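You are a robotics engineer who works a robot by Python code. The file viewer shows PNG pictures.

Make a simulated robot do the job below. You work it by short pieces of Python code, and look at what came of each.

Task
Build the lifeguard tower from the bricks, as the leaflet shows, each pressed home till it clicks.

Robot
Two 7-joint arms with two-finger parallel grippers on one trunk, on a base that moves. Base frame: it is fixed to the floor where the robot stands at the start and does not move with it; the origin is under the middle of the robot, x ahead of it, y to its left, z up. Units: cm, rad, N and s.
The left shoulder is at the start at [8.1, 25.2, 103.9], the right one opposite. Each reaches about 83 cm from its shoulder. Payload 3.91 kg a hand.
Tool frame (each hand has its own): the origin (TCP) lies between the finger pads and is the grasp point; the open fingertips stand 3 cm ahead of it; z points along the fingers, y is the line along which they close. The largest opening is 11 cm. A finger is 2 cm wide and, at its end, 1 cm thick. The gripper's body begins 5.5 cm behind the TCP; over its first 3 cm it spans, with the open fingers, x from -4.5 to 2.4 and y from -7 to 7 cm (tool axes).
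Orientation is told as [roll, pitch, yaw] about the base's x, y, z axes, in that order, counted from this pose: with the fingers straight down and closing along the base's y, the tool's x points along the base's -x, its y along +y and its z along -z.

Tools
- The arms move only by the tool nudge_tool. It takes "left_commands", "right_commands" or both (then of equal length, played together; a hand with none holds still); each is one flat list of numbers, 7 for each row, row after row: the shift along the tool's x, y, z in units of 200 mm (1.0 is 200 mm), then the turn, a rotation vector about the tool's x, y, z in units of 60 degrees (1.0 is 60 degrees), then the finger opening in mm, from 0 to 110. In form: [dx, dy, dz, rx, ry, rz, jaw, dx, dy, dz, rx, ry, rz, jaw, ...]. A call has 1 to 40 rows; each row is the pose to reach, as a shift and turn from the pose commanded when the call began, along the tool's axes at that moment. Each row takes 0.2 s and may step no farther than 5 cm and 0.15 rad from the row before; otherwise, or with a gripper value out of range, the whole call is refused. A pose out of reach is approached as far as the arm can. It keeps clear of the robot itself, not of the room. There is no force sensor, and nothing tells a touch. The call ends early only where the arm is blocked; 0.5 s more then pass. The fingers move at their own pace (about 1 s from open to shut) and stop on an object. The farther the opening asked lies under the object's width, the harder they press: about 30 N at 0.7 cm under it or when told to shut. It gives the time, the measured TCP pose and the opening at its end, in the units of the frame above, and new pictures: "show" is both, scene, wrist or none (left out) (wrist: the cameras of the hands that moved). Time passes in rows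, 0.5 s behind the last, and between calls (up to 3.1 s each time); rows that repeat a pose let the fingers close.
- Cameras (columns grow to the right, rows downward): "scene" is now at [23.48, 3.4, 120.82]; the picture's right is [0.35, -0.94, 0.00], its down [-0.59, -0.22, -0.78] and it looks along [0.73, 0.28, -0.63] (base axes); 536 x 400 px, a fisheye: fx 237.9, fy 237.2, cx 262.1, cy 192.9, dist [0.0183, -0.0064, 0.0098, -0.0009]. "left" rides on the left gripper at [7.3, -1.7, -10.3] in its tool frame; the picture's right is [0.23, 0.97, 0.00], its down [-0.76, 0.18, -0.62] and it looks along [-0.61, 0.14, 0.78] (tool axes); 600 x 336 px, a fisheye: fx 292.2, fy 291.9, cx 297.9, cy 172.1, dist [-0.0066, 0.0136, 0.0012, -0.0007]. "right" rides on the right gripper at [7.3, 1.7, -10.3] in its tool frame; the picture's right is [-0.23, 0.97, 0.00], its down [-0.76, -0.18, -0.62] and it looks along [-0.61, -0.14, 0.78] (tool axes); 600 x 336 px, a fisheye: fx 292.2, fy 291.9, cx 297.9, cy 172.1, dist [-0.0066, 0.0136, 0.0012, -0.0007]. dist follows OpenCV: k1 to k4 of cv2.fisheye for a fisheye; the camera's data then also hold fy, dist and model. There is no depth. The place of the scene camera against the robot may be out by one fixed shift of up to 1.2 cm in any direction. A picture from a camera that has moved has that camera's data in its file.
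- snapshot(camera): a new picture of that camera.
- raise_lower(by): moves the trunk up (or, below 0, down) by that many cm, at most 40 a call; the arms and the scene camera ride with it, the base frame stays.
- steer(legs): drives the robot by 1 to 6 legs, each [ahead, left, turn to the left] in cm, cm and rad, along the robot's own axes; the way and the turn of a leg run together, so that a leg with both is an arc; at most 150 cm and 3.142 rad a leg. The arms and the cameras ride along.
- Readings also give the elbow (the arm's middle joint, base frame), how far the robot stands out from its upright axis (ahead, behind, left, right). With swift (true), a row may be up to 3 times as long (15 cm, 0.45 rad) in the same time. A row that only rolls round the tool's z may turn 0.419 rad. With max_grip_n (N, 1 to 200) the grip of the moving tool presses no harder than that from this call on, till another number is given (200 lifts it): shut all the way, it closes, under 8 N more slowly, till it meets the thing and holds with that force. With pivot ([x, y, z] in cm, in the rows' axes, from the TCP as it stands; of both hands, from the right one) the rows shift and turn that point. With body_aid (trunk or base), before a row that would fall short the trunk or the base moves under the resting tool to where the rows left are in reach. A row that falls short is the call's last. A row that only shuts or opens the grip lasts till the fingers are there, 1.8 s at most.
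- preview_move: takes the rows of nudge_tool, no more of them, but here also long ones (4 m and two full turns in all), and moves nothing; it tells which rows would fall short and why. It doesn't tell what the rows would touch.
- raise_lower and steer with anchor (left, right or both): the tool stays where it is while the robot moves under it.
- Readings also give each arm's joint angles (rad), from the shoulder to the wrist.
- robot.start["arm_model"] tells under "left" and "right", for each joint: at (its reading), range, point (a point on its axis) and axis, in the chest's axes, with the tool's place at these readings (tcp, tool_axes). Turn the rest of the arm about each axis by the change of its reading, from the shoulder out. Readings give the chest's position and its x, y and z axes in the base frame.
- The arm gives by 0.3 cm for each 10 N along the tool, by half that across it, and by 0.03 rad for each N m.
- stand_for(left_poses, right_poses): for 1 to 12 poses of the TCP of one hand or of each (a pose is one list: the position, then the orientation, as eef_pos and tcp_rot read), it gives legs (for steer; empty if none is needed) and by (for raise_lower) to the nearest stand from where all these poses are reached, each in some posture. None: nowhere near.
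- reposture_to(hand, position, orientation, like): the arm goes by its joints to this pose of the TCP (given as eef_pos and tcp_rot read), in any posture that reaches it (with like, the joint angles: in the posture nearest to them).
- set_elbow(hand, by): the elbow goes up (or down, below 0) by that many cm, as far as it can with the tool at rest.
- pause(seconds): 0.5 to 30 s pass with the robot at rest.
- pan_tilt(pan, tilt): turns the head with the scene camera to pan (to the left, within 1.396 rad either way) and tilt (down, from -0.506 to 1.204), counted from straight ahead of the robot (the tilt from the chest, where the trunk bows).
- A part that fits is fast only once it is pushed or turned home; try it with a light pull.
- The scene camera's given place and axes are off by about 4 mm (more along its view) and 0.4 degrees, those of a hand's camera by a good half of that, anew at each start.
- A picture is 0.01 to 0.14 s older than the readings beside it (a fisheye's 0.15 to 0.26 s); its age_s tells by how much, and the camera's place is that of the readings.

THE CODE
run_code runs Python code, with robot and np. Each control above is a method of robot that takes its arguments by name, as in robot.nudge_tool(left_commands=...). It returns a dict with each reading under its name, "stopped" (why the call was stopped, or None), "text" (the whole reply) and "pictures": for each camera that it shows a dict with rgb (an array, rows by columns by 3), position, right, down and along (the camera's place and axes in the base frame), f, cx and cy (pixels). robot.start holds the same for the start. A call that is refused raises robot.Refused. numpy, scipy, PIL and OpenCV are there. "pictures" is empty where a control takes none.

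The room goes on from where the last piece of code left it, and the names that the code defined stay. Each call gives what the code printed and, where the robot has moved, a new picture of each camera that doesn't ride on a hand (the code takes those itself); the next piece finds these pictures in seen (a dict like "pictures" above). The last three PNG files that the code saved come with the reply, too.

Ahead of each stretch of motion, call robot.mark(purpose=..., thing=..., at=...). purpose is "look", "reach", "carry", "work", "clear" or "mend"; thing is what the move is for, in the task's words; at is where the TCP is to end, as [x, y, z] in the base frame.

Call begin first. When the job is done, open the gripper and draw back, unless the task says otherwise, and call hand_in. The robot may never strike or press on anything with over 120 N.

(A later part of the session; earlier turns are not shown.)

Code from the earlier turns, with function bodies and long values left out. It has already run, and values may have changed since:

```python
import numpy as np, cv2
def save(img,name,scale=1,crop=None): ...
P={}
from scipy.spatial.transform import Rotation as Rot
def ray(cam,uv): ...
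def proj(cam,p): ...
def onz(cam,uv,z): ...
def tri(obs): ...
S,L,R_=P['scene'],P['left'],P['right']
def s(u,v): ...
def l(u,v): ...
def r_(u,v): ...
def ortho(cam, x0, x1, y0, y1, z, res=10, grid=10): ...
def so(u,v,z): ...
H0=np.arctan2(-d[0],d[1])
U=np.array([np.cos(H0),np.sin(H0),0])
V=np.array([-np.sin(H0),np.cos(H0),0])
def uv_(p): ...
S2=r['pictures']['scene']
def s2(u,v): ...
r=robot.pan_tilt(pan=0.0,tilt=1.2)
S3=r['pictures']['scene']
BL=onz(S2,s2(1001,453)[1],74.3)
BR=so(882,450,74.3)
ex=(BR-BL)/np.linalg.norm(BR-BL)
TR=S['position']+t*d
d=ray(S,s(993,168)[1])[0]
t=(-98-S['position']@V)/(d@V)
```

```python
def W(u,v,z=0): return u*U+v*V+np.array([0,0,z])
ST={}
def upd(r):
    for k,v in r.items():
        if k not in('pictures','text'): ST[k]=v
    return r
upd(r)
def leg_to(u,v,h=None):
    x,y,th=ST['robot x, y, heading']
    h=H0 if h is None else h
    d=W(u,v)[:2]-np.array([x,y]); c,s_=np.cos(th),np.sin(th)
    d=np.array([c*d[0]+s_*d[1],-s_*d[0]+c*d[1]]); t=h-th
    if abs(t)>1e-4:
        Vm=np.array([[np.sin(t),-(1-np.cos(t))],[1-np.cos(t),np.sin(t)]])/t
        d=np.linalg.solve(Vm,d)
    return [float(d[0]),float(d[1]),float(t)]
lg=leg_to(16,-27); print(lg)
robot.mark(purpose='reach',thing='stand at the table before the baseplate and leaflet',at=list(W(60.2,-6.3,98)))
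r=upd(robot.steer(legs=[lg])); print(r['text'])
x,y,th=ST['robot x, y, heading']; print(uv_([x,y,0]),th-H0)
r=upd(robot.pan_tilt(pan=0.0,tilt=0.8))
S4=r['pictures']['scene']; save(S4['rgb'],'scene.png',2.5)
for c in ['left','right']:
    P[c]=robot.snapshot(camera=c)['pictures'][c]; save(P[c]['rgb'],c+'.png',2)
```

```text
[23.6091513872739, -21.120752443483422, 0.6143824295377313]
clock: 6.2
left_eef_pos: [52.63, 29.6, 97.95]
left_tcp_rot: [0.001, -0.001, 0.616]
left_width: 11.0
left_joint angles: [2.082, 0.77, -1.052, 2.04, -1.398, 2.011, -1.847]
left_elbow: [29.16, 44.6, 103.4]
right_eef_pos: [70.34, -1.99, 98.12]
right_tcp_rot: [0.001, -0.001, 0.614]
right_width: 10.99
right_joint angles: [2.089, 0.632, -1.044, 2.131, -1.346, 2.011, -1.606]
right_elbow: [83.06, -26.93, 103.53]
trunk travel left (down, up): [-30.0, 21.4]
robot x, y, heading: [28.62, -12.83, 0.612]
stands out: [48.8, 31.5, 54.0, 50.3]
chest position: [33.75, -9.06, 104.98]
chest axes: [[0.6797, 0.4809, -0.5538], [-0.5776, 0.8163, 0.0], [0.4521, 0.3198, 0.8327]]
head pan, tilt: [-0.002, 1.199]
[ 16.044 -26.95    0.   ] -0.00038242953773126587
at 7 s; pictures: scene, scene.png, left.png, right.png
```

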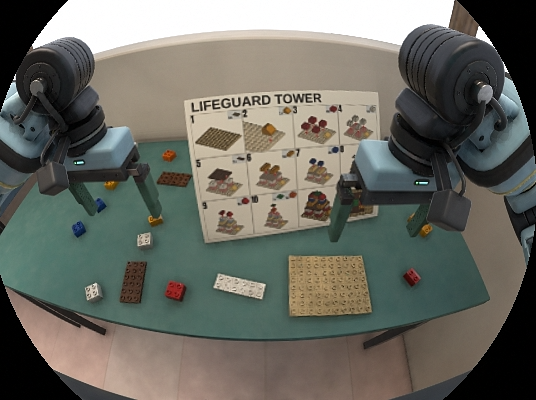

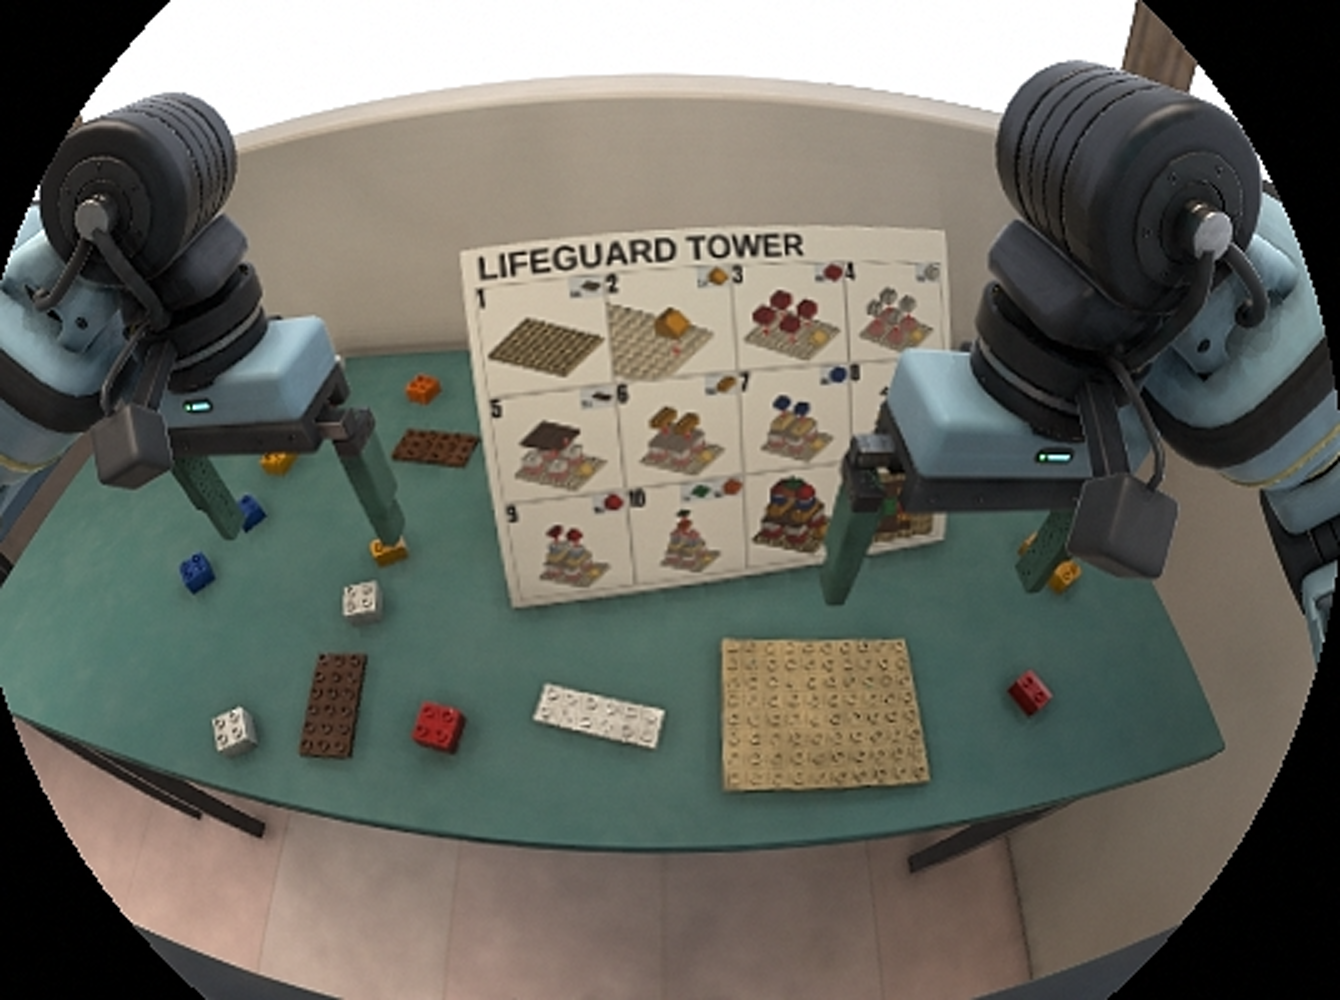

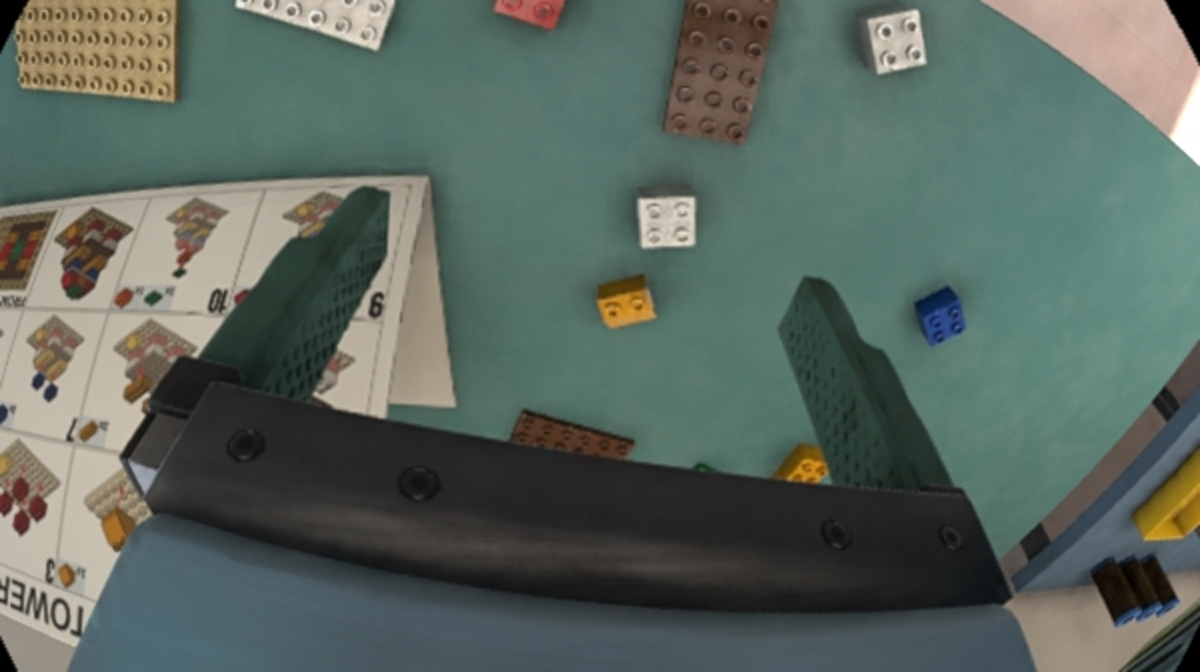

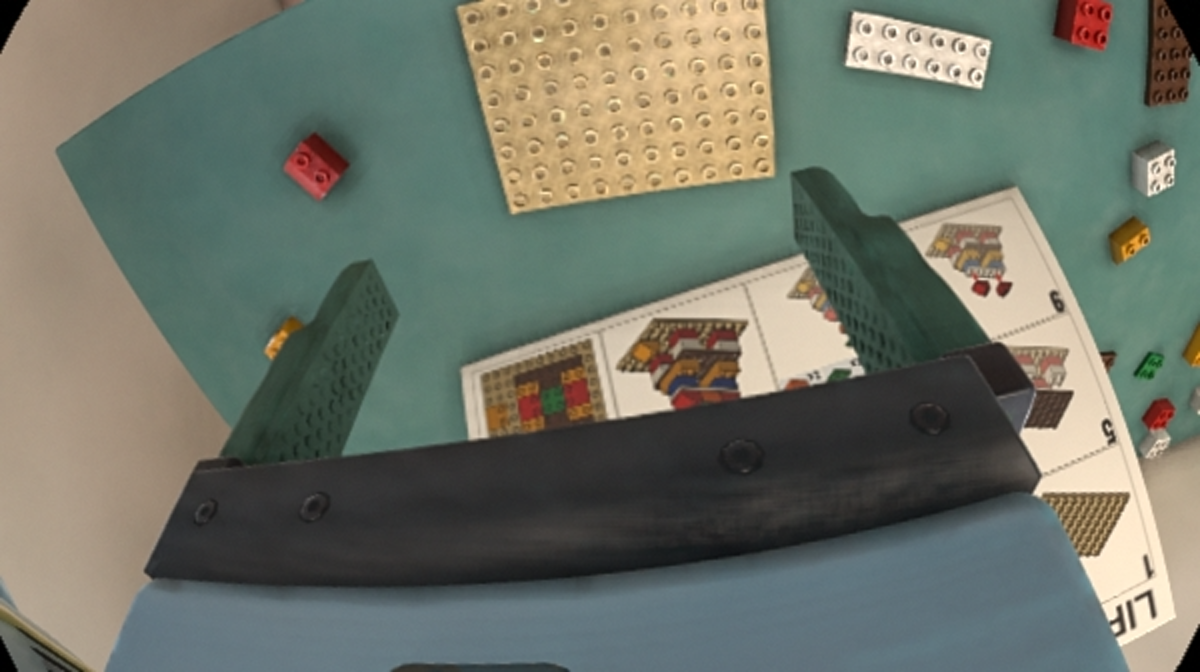

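```python
from scipy.spatial.transform import Slerp
from scipy.interpolate import CubicSpline, PchipInterpolator
RT=Rot.from_euler('z',H0).as_matrix()   # table -> base
R0=np.diag([-1.,1,-1])
def Rtool(yaw=0,pitch=0,roll=0): return Rot.from_euler('xyz',[roll,pitch,yaw]).as_matrix()@R0
def meas(h,r=None):
    r=ST if r is None else r
    return RT.T@np.array(r[h+'_eef_pos']), RT.T@Rtool(r[h+'_tcp_rot'][2],r[h+'_tcp_rot'][1],r[h+'_tcp_rot'][0])
def rpy(R): return Rot.from_matrix(R@R0).as_euler('xyz')
def camT(c):
    c=dict(c)
    for k in('position','right','down','along'): c[k]=RT.T@np.array(c[k],float)
    return c
def snap(name,n=4):
    acc=[];
    for i in range(n):
        r=robot.snapshot(camera=name); c=r['pictures'][name]; acc.append(c['rgb'].astype(np.float32))
    c=camT(c); c['rgb']=np.clip(np.mean(acc,0)+.5,0,255).astype(np.uint8); c['name']=name
    c['spread']=float(np.std(acc,0).mean())
    if name!='scene': c['tcp']=meas(name); c['width']=ST[name+'_width']
    c['robot']=list(ST['robot x, y, heading'])
    return c
CMD={h:meas(h) for h in('left','right')}; JAW={'left':110.,'right':110.}
def plan(h,wps,vmax=4.2,wmax=0.13,minrows=2,start=None,jaw0=None):
    """wps: list of (pos,R,jaw); smooth path through them, eased at both ends"""
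    p0,Ra=CMD[h] if start is None else start
    ps=[p0]+[np.array(w[0],float) for w in wps]; Rs=[Ra]+[w[1] for w in wps]
    js=[JAW[h] if jaw0 is None else jaw0]
    for w in wps: js.append(js[-1] if len(w)<3 or w[2] is None else w[2])
    seg=[max(np.linalg.norm(ps[i+1]-ps[i])/vmax,Rot.from_matrix(Rs[i].T@Rs[i+1]).magnitude()/wmax,1e-3) for i in range(len(wps))]
    t=np.r_[0,np.cumsum(seg)]
    f=PchipInterpolator(t,np.array(ps)) if len(t)>2 else (lambda x:np.array([np.interp(x,t,np.array(ps)[:,k]) for k in range(3)]).T)
    sl=Slerp(t,Rot.from_matrix(np.array(Rs)))
    tt=np.linspace(0,t[-1],400); pp=f(tt); rr=sl(tt)
    ds=np.maximum(np.linalg.norm(np.diff(pp,axis=0),axis=1)/vmax,(rr[:-1].inv()*rr[1:]).magnitude()/wmax)+1e-9
    s=np.r_[0,np.cumsum(ds)]
    n=max(minrows,int(np.ceil(s[-1]+1.2)))
    w=np.ones(n)
    if n>=3: w[0]=.5; w[-1]=.35
    if n>=6: w[-2]=.8
    k=np.cumsum(w)/w.sum()*s[-1]
    ti=np.clip(np.interp(k,s,tt),0,t[-1])
    return [(f(np.array([x]))[0],sl(x).as_matrix(),float(np.interp(x,t,js))) for x in ti]
def rows(h,path):
    p0,Ra=CMD[h]; out=[]
    for p,R,j in path:
        out+=list(Ra.T@(p-p0)/20)+list(Rot.from_matrix(Ra.T@R).as_rotvec()/(np.pi/3))+[float(np.clip(j,0,110))]
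    return [float(x) for x in out]
LOG=[]
def run(left=None,right=None,quiet=False,**kw):
    paths={h:list(p) for h,p in(('left',left),('right',right)) if p is not None}
    n=max(len(p) for p in paths.values())
    for h in paths: paths[h]+=[paths[h][-1]]*(n-len(paths[h]))
    for i in range(0,n,40):
        a={h+'_commands':rows(h,p[i:i+40]) for h,p in paths.items()}
        r=upd(robot.nudge_tool(**a,**kw)); LOG.append(r)
        for h,p in paths.items():
            e=p[min(i+39,n-1)]; CMD[h]=(e[0].copy(),e[1].copy()); JAW[h]=e[2]
        if r['stopped']:
            print('STOPPED',r['stopped'])
            for h in paths: CMD[h]=meas(h)
            break
    if not quiet:
        for h in paths: report(h)
    return r
def report(h):
    p,R=meas(h)
    print(h,'t=%.1f'%ST['clock'],'pos',p,'rpy',rpy(R),'err',p-CMD[h][0],Rot.from_matrix(R@CMD[h][1].T).as_rotvec(),'w',ST[h+'_width'],'q',ST[h+'_joint angles'])
def prev(h,path):
    return robot.preview_move(**{h+'_commands':rows(h,path[:40])})['text']
def mark(purpose,thing,at): robot.mark(purpose=purpose,thing=thing,at=[float(x) for x in RT@np.array(at,float)])
C0={h:snap(h) for h in('left','right','scene')}
print([c['spread'] for c in C0.values()])
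HC={}
for h in('left','right'):
    p,R=meas(h); c=C0[h]
    HC[h]=(R.T@(c['position']-p),R.T@np.stack([c['right'],c['down'],c['along']],1)); print(HC[h])
def camat(h,p,R):
    c={k:C0[h][k] for k in('f','fy','cx','cy','dist')}
    c['position']=p+R@HC[h][0]; M=R@HC[h][1]; c['right'],c['down'],c['along']=M.T
    return c
# leaflet frame (table axes)
Sa=C0['scene']; St=camT(S); S2t=camT(S2)
def px(u,v,k): return ((u+.5)/k-.5,(v+.5)/k-.5)
pBL,e=tri([(Sa,px(513,607,2.5)),(C0['left'],px(429,176,2)),(C0['right'],px(1018,186,2))]); print(pBL,e)
pBR,e=tri([(Sa,px(945,540,2.5)),(St,px(882,450,2.5)),(C0['right'],px(461,367,2))]); print(pBR,e)
pTL,e=tri([(Sa,px(461,251,2.5)),(C0['right'],px(1175,617,2))]); print(pTL,e)
pTR,e=tri([(Sa,px(945,230,2.5)),(St,px(840,228,2.5))]); print(pTR,e)
```

```text
[5.120872974395752, 6.581584930419922, 0.6928771138191223]
(array([  7.153,  -1.559, -10.289]), array([[ 0.226, -0.763, -0.606],
       [ 0.974,  0.177,  0.14 ],
       [ 0.001, -0.622,  0.783]]))
(array([  7.308,   1.621, -10.336]), array([[-0.225, -0.762, -0.607],
       [ 0.974, -0.175, -0.142],
       [ 0.002, -0.623,  0.782]]))
[ 67.052 -14.326  76.14 ] [array([ 0.5, -1.5]), array([ 1.6, -3.2]), array([0. , 0.6])]
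[ 75.38  -57.154  74.486] [array([ 0.5, -0.6]), array([0.3, 0.5]), array([ 1.3, -0.1])]
[ 82.061 -11.719 102.285] [array([ 0.7, -1.9]), array([ 0.5, -3.1])]
[ 90.763 -54.05  101.556] [array([-0.1, -0.1]), array([0. , 0.1])]
at 7 s; pictures: none, as the robot has not moved
```

```python
import time
t0=time.time(); ims=[robot.snapshot(camera='right') for i in range(6)]; print(time.time()-t0)
print(ims[0].keys())
for r in ims: c=r['pictures']['right']; print(c['rgb'].mean((0,1)),c['position'],c['age_s'],r.get('clock'),r.get('right_eef_pos'))
a=ims[0]['pictures']['right']['rgb'].astype(int); b=ims[1]['pictures']['right']['rgb'].astype(int)
save(np.clip(128+4*(a-b),0,255).astype(np.uint8),'d.png',2)
save(C0['right']['rgb'],'right.png',2)
LB=np.array([67.9,-14.4,74.6]); lx=(pBR-LB); lx[2]=0; lx/=np.linalg.norm(lx)
ly=pTR-pBR; ly-=lx*(ly@lx); ly/=np.linalg.norm(ly); ln=np.cross(lx,ly); print(lx,ly,ln)
def lookpose(h,target,D,yaw,pitch,pix=(300,100)):
    R=Rtool(yaw,pitch); c=camat(h,np.zeros(3),R); d=ray(c,pix)[0]
    return target-D*d-c['position'],R,d
yl=np.arctan2(-ln[1],-ln[0]); print(yl)
for x,y in[(31.5,9),(31.5,20),(11.5,20),(11.5,9)]:
    p,R,d=lookpose('right',LB+x*lx+y*ly,22,yl+0.1,-0.6); print(p,d,-ln,(p+3*R[:,2]-LB)@ln)
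    print(prev('right',plan('right',[(p,R)])))
```

```text
3.2249886989593506
dict_keys(['stopped', 'text', 'taken', 'pictures'])
[107.268 111.884 100.25 ] [ 63.44  -4.9  108.46] 0.17 None None
[105.095 109.63   98.214] [ 63.44  -4.9  108.46] 0.17 None None
[117.021 122.196 109.62 ] [ 63.44  -4.9  108.46] 0.17 None None
[108.586 113.255 101.5  ] [ 63.44  -4.9  108.46] 0.17 None None
[109.093 113.775 101.976] [ 63.44  -4.9  108.46] 0.17 None None
[113.382 118.306 106.085] [ 63.44  -4.9  108.46] 0.17 None None
[ 0.172 -0.985  0.   ] [0.494 0.086 0.865] [-0.852 -0.149  0.501]
0.1731947822314852
[ 71.166 -46.183  89.502] [ 0.84   0.144 -0.524] [ 0.852  0.149 -0.501] 6.727831885845582
every row is in reach
[ 76.599 -45.232  99.019] [ 0.84   0.144 -0.524] [ 0.852  0.149 -0.501] 6.727831885845583
every row is in reach
[ 73.152 -25.531  99.019] [ 0.84   0.144 -0.524] [ 0.852  0.149 -0.501] 6.7278318858455854
every row is in reach
[ 67.719 -26.482  89.502] [ 0.84   0.144 -0.524] [ 0.852  0.149 -0.501] 6.727831885845584
every row is in reach
at 7 s; pictures: scene, d.png, right.png
```

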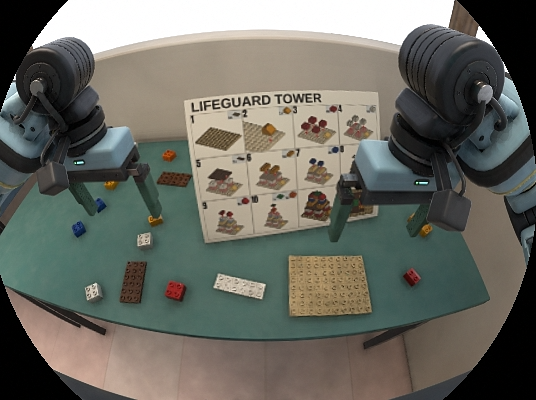

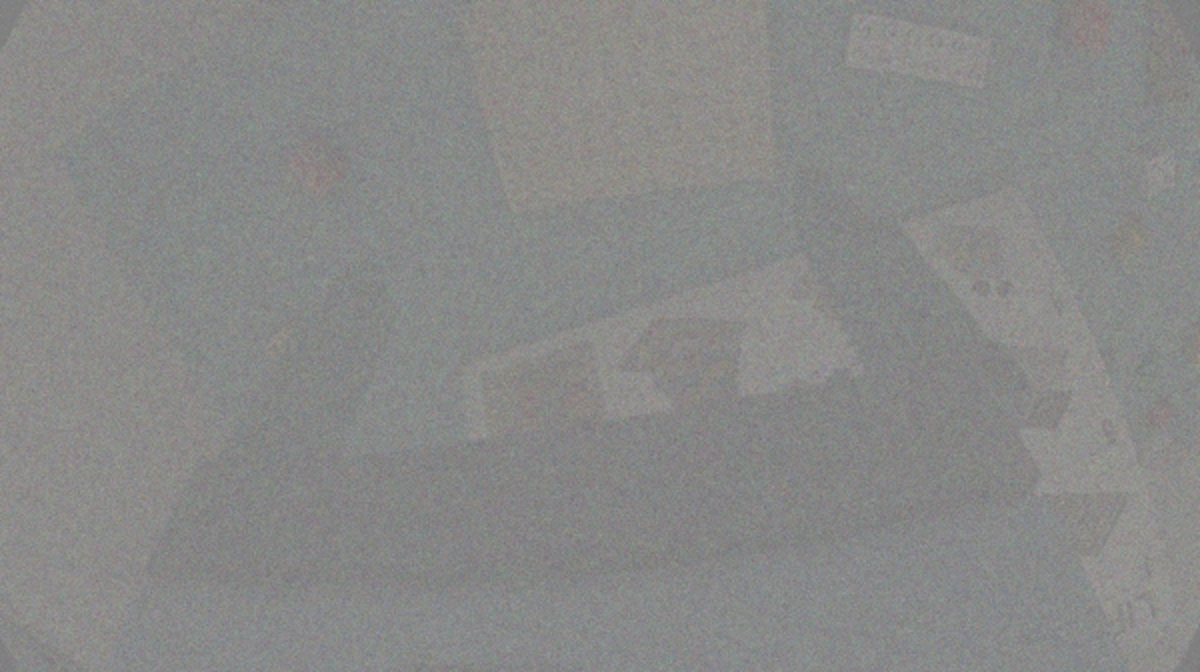

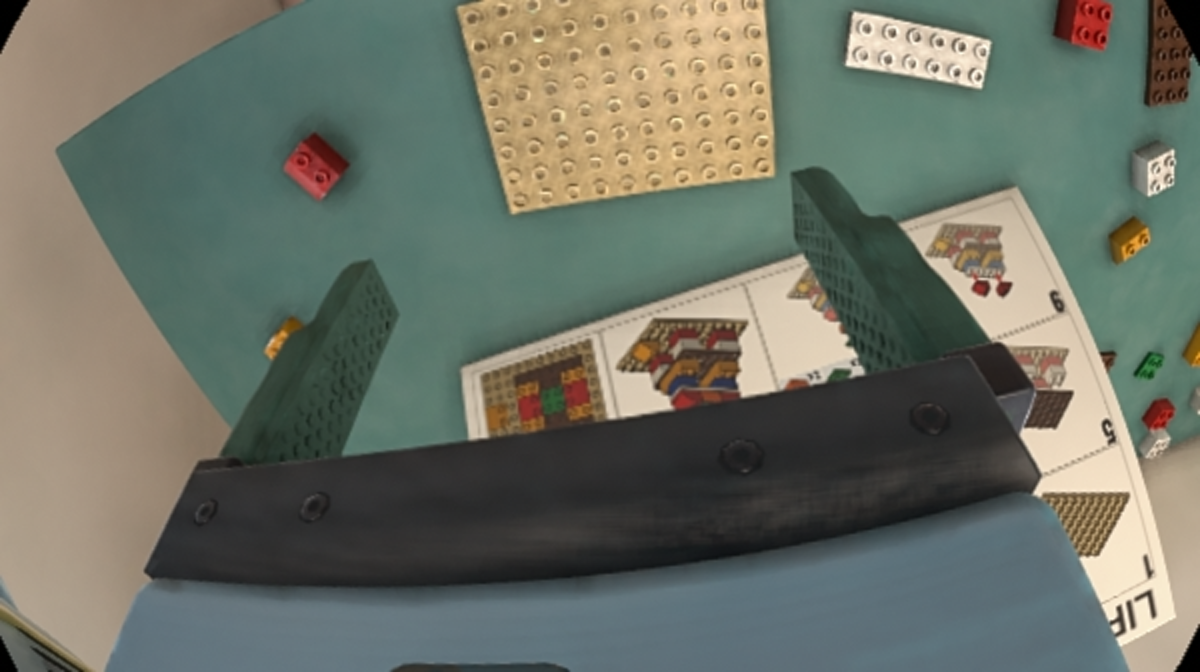

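```python
def leafrect(c,x0,x1,y0,y1,res=40):
    xs=np.arange(x0,x1,1/res); ys=np.arange(y1,y0,-1/res)
    X,Y=np.meshgrid(xs,ys)
    uv=proj(c,LB+X[...,None]*lx+Y[...,None]*ly).astype(np.float32)
    im=cv2.remap(c['rgb'],uv[...,0],uv[...,1],cv2.INTER_LANCZOS4).astype(np.float32)
    im=im+0.8*(im-cv2.GaussianBlur(im,(0,0),res/10))
    return np.clip(im,0,255).astype(np.uint8)
LF=[]
p,R,d=lookpose('right',LB+11.5*lx+9*ly,21,yl+0.1,-0.6)
mark('look','leaflet',p)
run(right=plan('right',[(p,R)]))
LF.append(snap('right',6)); save(leafrect(LF[-1],0,26,0,20,50),'a.png'); save(LF[-1]['rgb'][::-1,::-1].copy(),'b.png',2)
```

```text
right t=9.3 pos [ 68.668 -26.496  88.95 ] rpy [-0.002 -0.598  0.278] err [ 0.109 -0.159 -0.028] [-0.002  0.001  0.003] w 10.99 q [2.147, 0.339, -1.555, 1.939, -2.154, 1.449, -1.782]
at 9 s; pictures: scene, a.png, b.png
```

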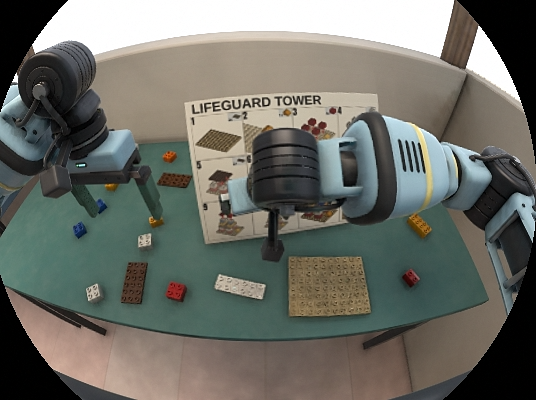

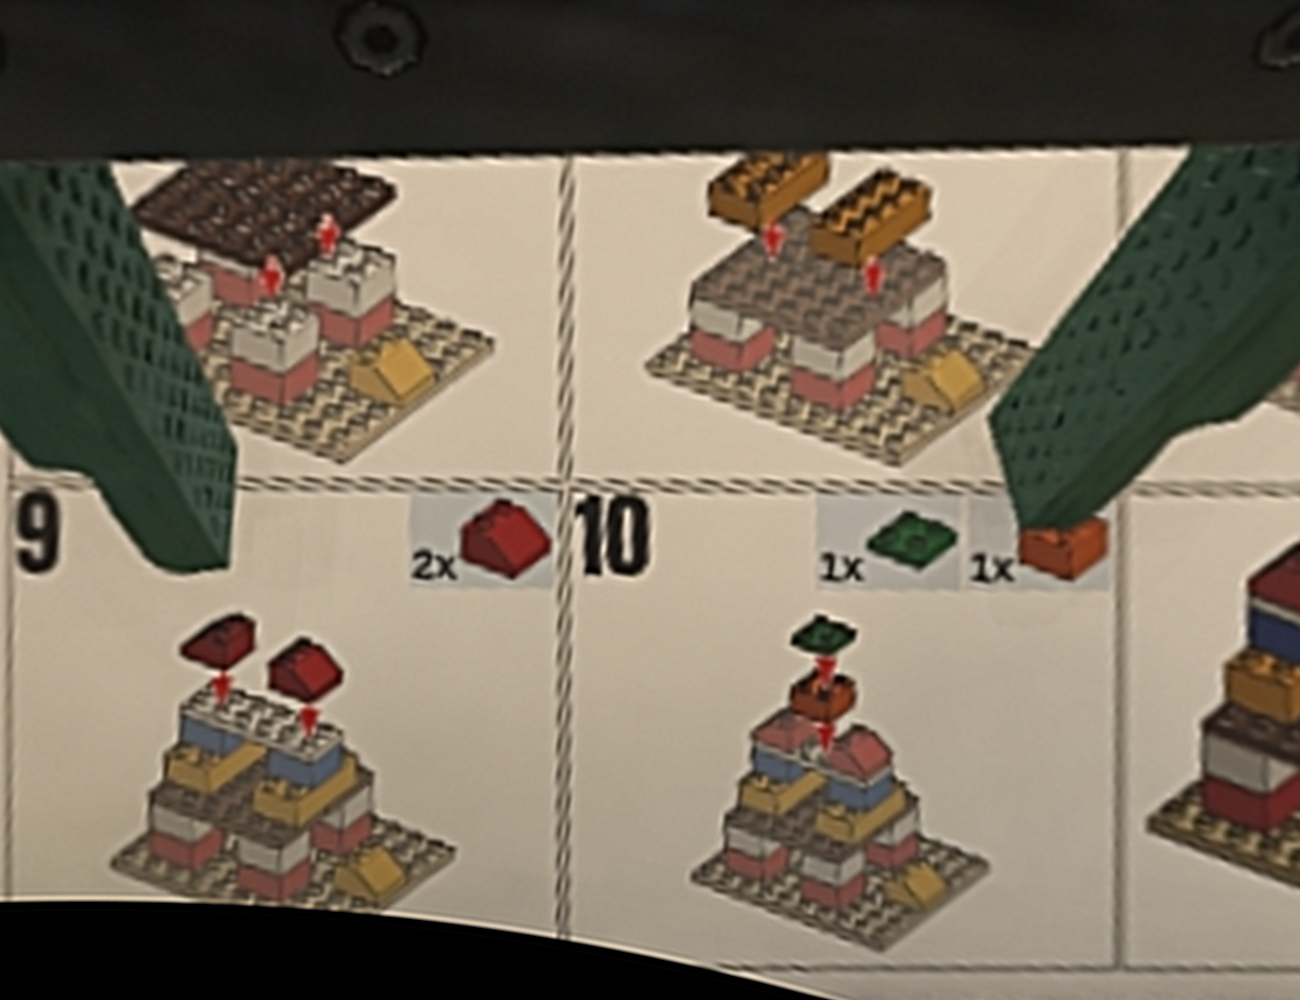

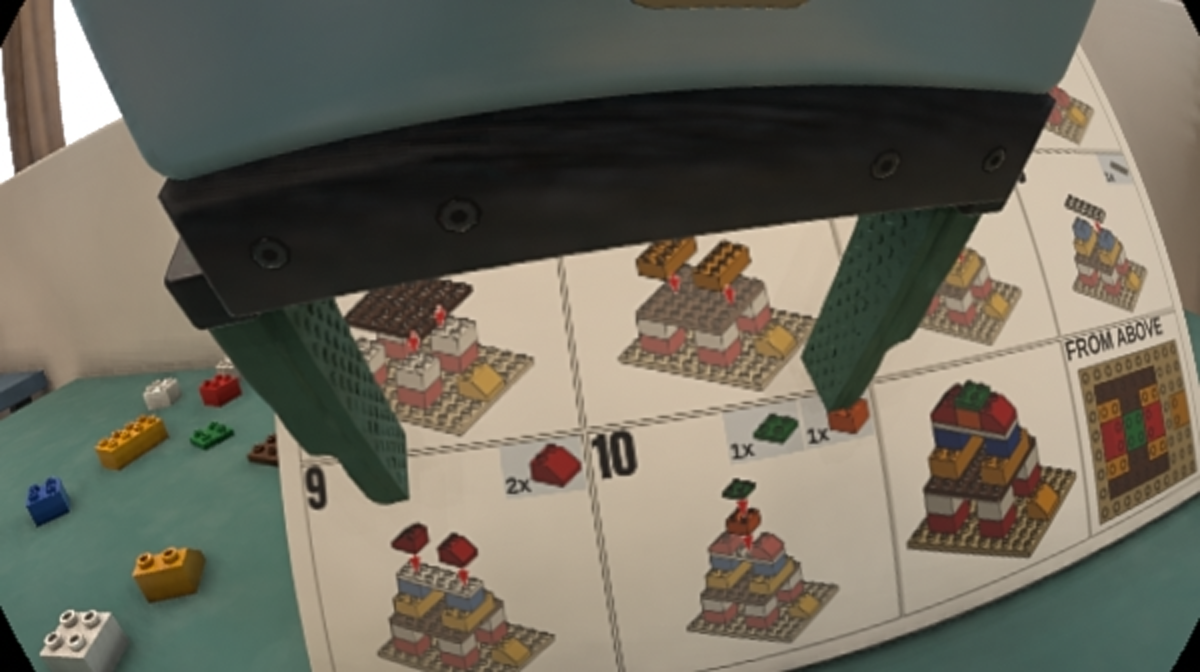

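```python
for i,(x,y,box) in enumerate([(13,21,(0,26,11,31)),(32,20,(18,44,10,30)),(33,9,(18,44,0,20))]):
    p,R,d=lookpose('right',LB+x*lx+y*ly,21,yl+0.1,-0.6)
    mark('look','leaflet',p)
    run(right=plan('right',[(p,R)]))
    LF.append(snap('right',6)); save(leafrect(LF[-1],*box,50),'l%d.png'%i)
```

```text
right t=10.7 pos [ 74.875 -26.897  99.22 ] rpy [ 0.    -0.598  0.278] err [ 0.131 -0.119 -0.14 ] [-0.001  0.002  0.004] w 10.99 q [2.295, 0.304, -1.426, 1.674, -1.948, 1.468, -2.04]
right t=12.3 pos [ 77.632 -45.797  98.54 ] rpy [ 0.001 -0.599  0.279] err [ 0.108 -0.216  0.045] [0.001 0.001 0.006] w 10.99 q [2.229, 0.775, -1.37, 1.799, -1.869, 1.367, -2.377]
right t=13.5 pos [ 72.235 -47.688  89.1  ] rpy [-0.    -0.6    0.275] err [-0.029 -0.172  0.122] [-0.     0.     0.001] w 10.99 q [2.086, 0.941, -1.468, 2.07, -2.049, 1.246, -2.224]
at 14 s; pictures: scene, l0.png, l1.png, l2.png
```

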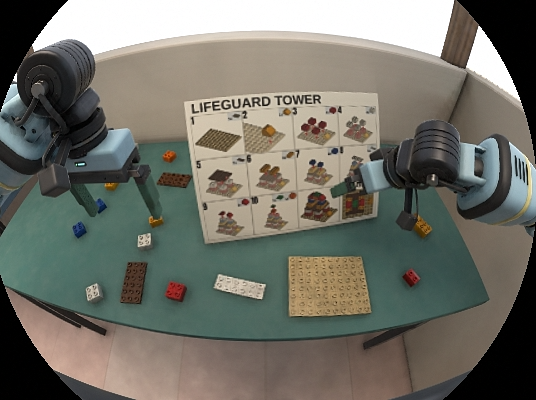

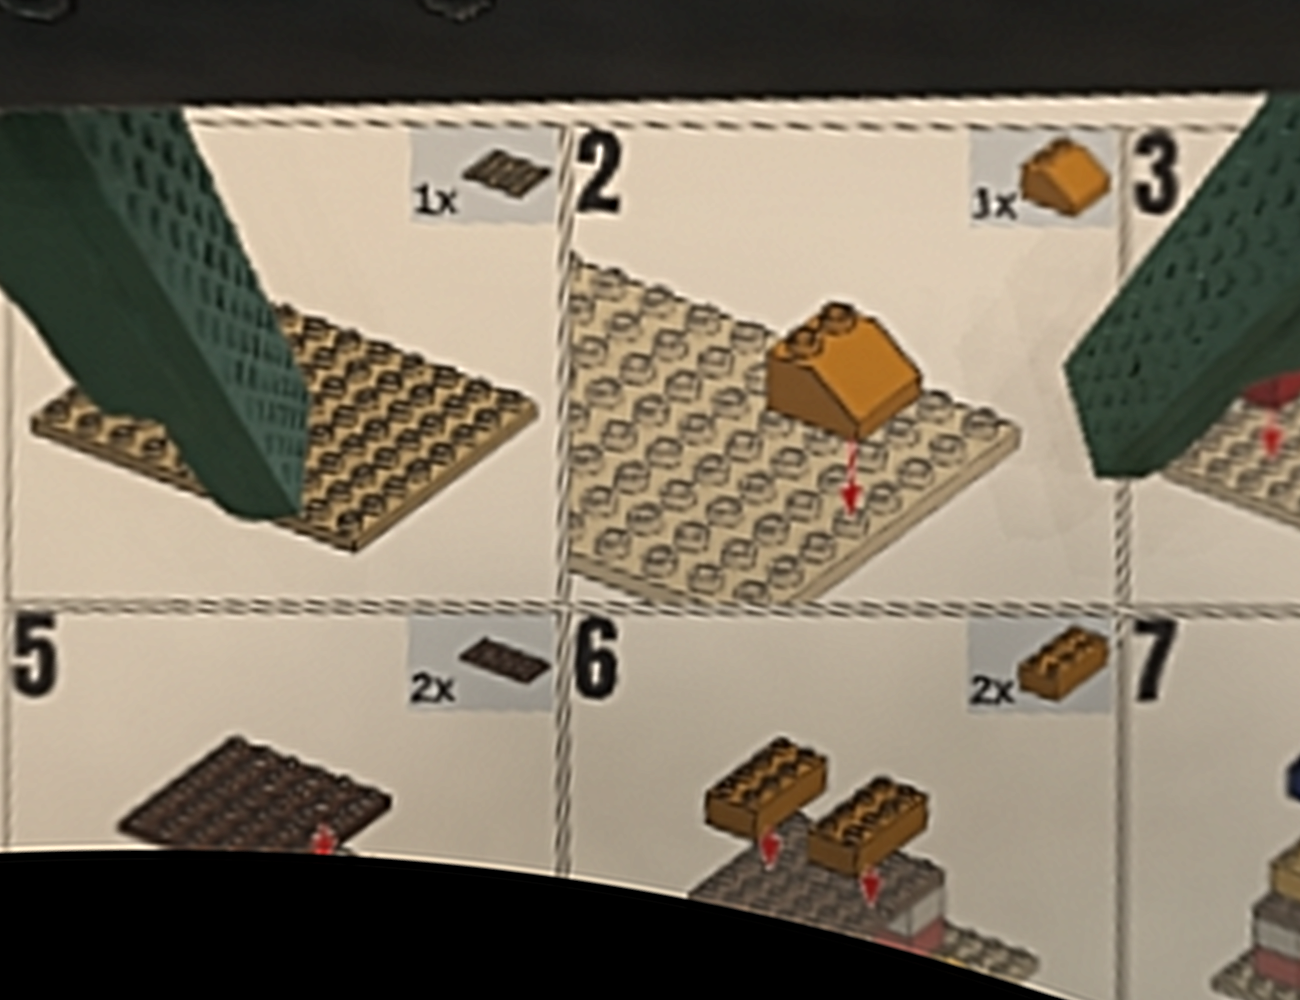

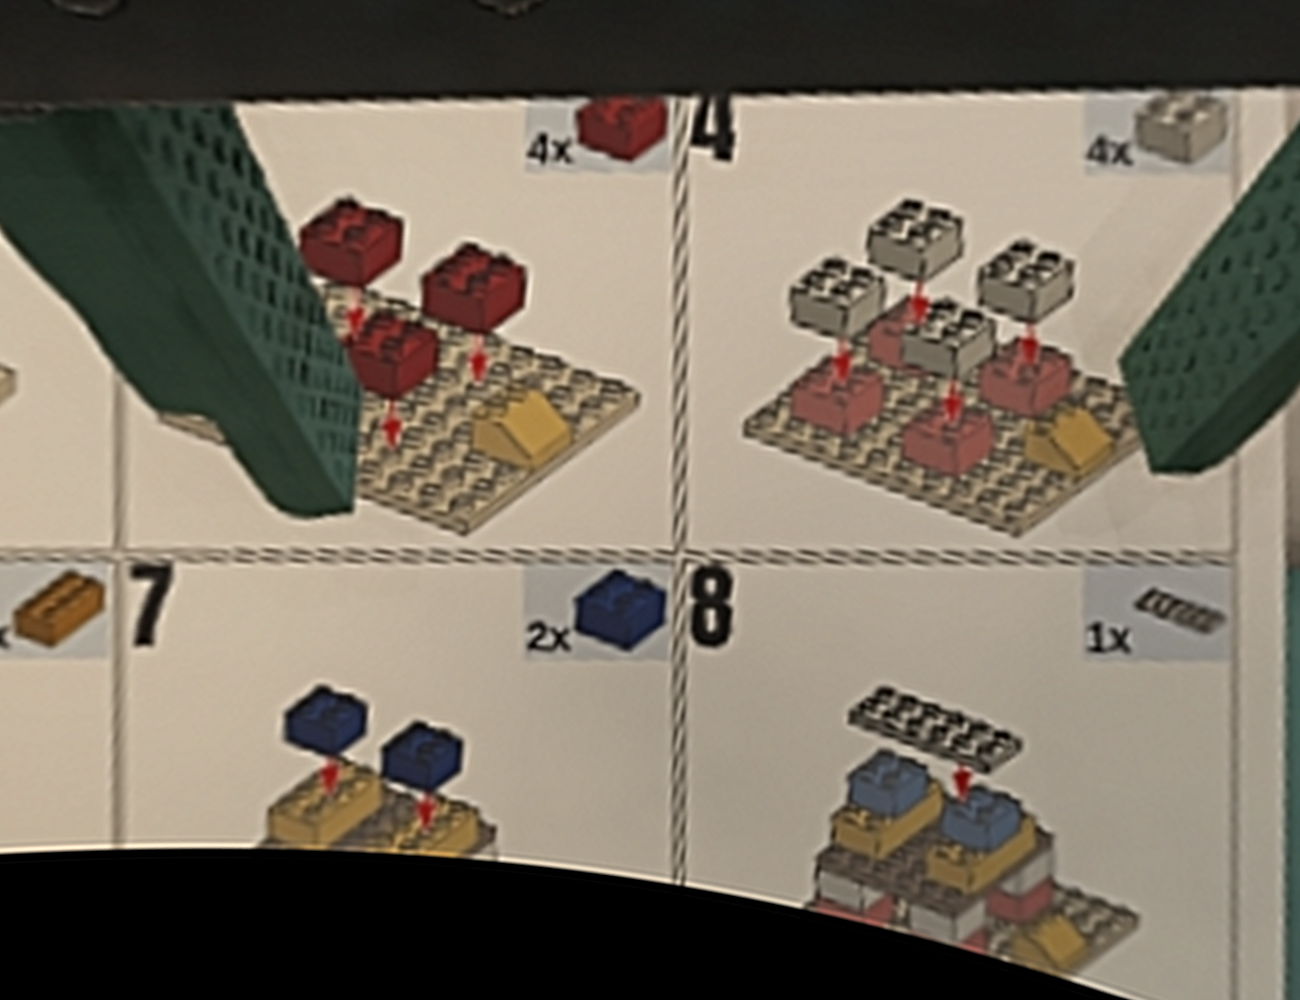

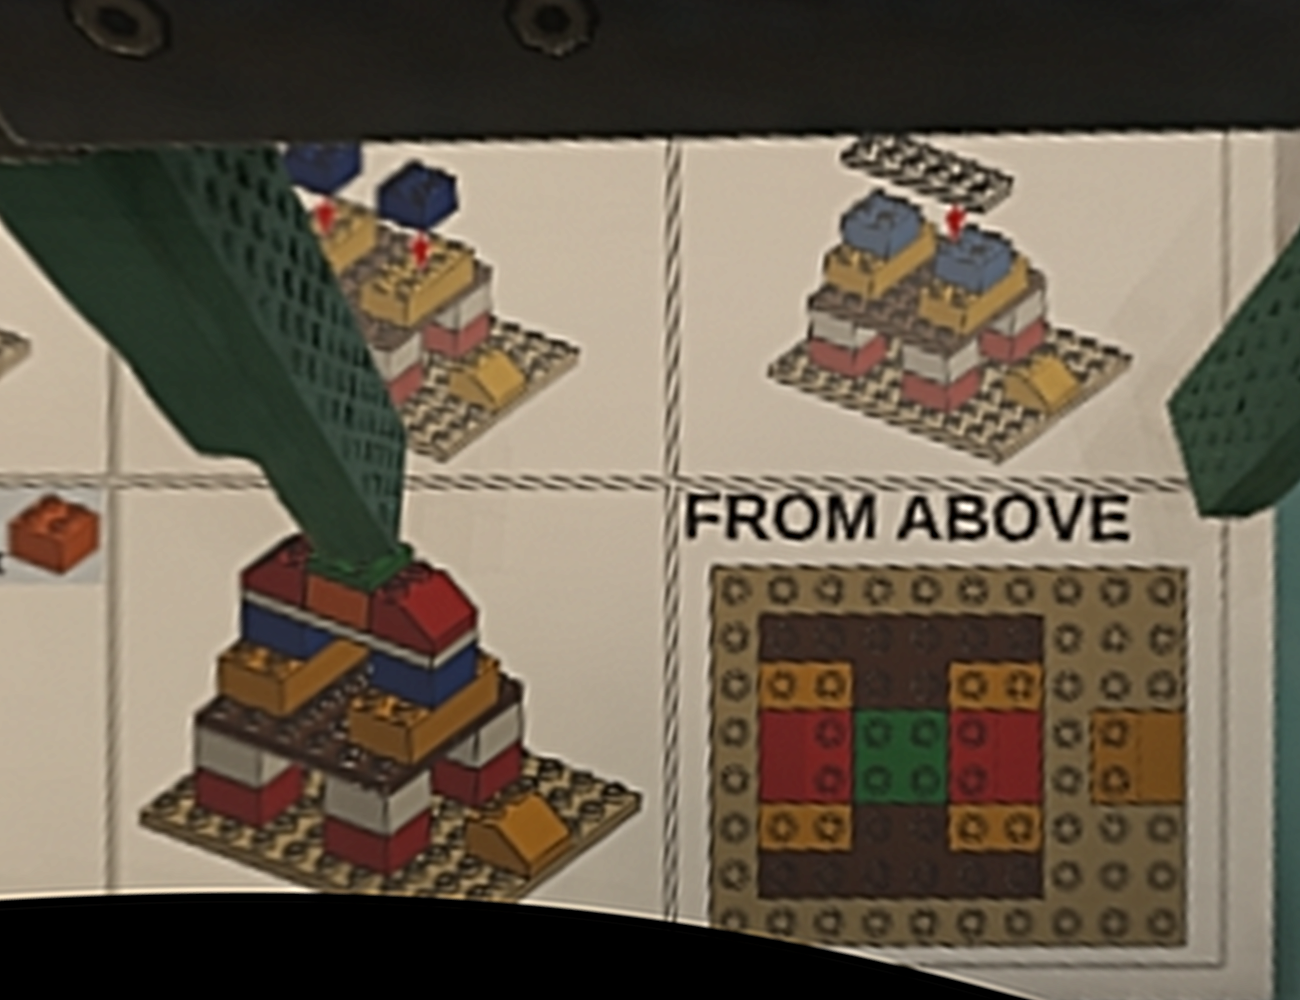

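```python
for i in (1,2,3): save(LF[i]['rgb'][::-1,::-1].copy(),'l%d.png'%i,2)
```

```text
at 14 s; pictures: l1.png, l2.png, l3.png
```

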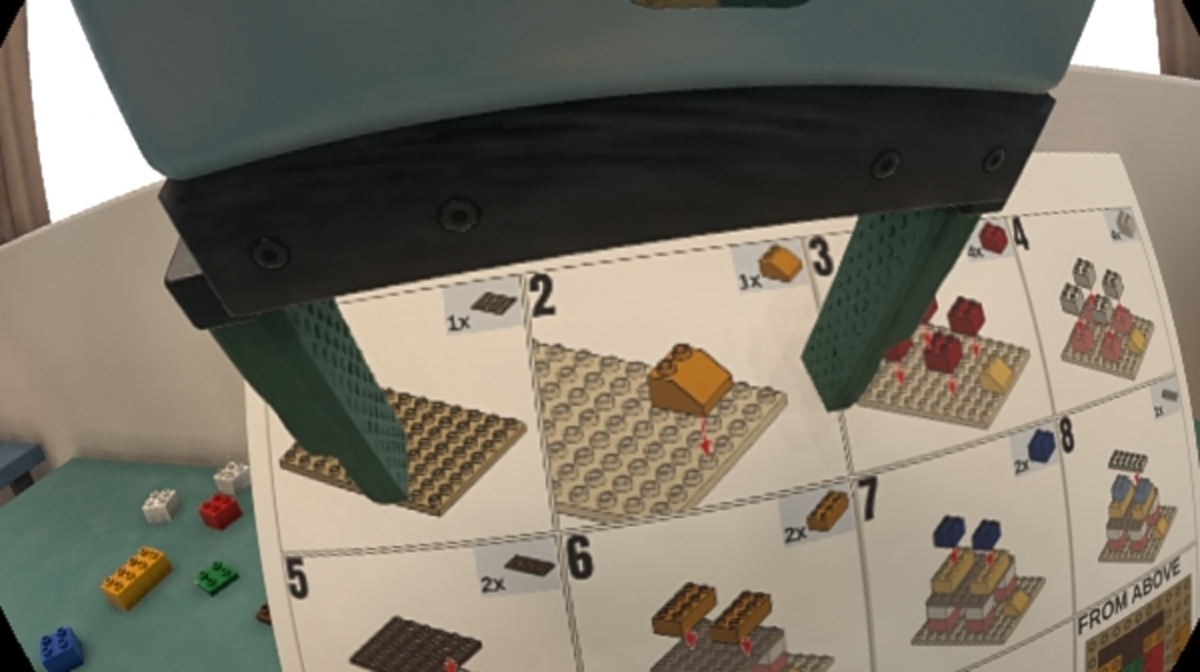

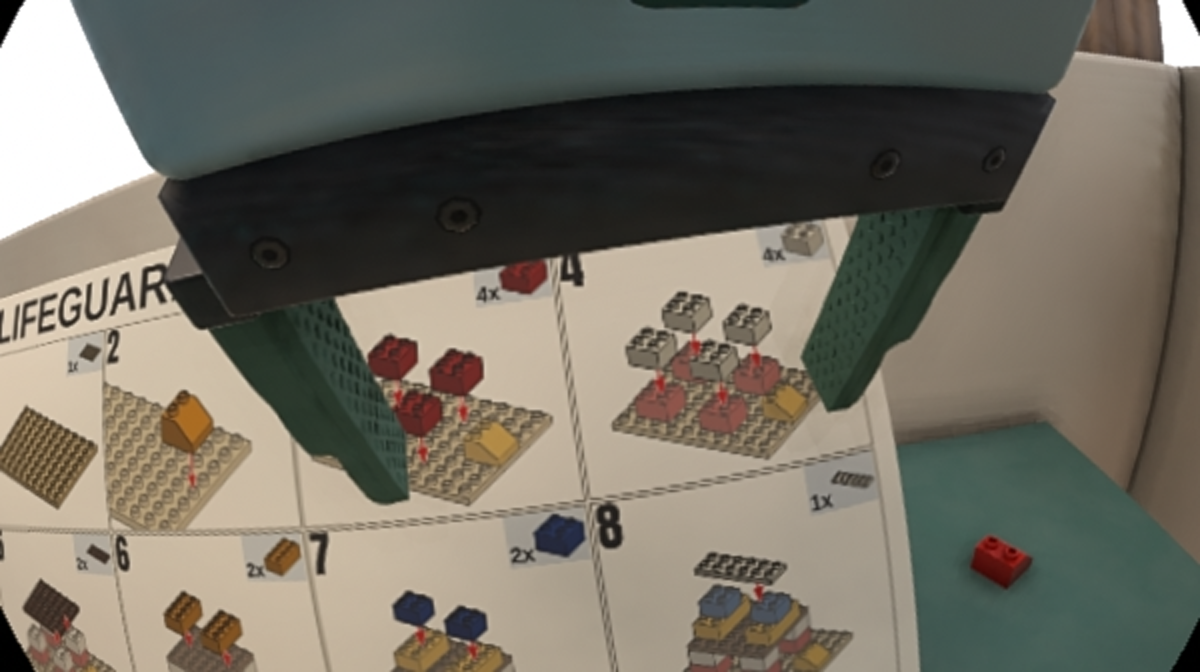

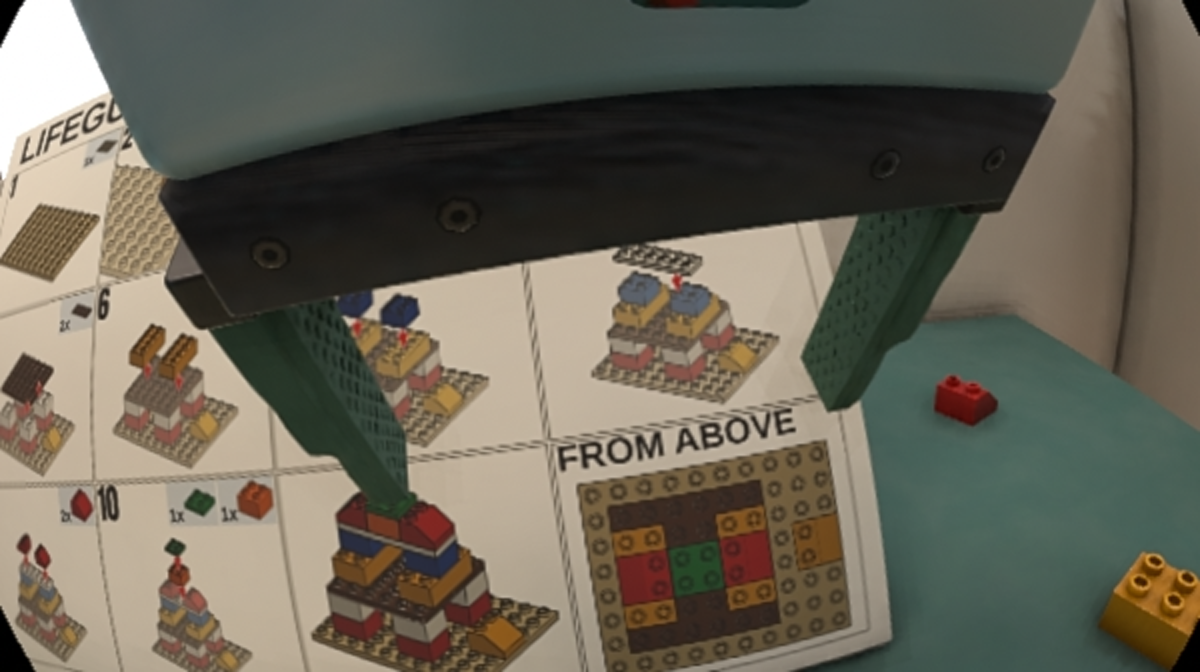

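```python
cm=[lookpose('right',LB+x*lx+y*ly,21,yl+0.1,-0.6) for x,y in[(11.5,9),(13,21),(32,20),(33,9)]]
for c,(p,R,d) in zip(LF,cm):
    M=np.stack([c['right'],c['down'],c['along']],1)
    pm,Rm=c['tcp']
    print('cam in meas',Rm.T@(c['position']-pm),Rot.from_matrix(Rm.T@M).as_rotvec(),' cam in cmd',R.T@(c['position']-p),Rot.from_matrix(R.T@M).as_rotvec())
save(ortho(C0['right'],48,68,-52,-14,74.9,35,5),'a.png')
save(ortho(C0['left'],48,80,-28,28,75.5,24,5),'b.png')
save(ortho(Sa,45,112,-85,35,75,11,10),'c.png')
```

```text
cam in meas [  7.423   1.646 -10.202] [-0.479 -0.601  1.724]  cam in cmd [  7.373   1.431 -10.16 ] [-0.478 -0.598  1.721]
cam in meas [  7.377   1.641 -10.434] [-0.478 -0.601  1.725]  cam in cmd [  7.364   1.438 -10.284] [-0.478 -0.596  1.723]
cam in meas [  7.42    1.691 -10.355] [-0.476 -0.603  1.724]  cam in cmd [  7.354   1.378 -10.38 ] [-0.479 -0.597  1.721]
cam in meas [  7.314   1.653 -10.359] [-0.479 -0.601  1.722]  cam in cmd [  7.309   1.478 -10.503] [-0.48  -0.6    1.721]
at 14 s; pictures: a.png, b.png, c.png
```

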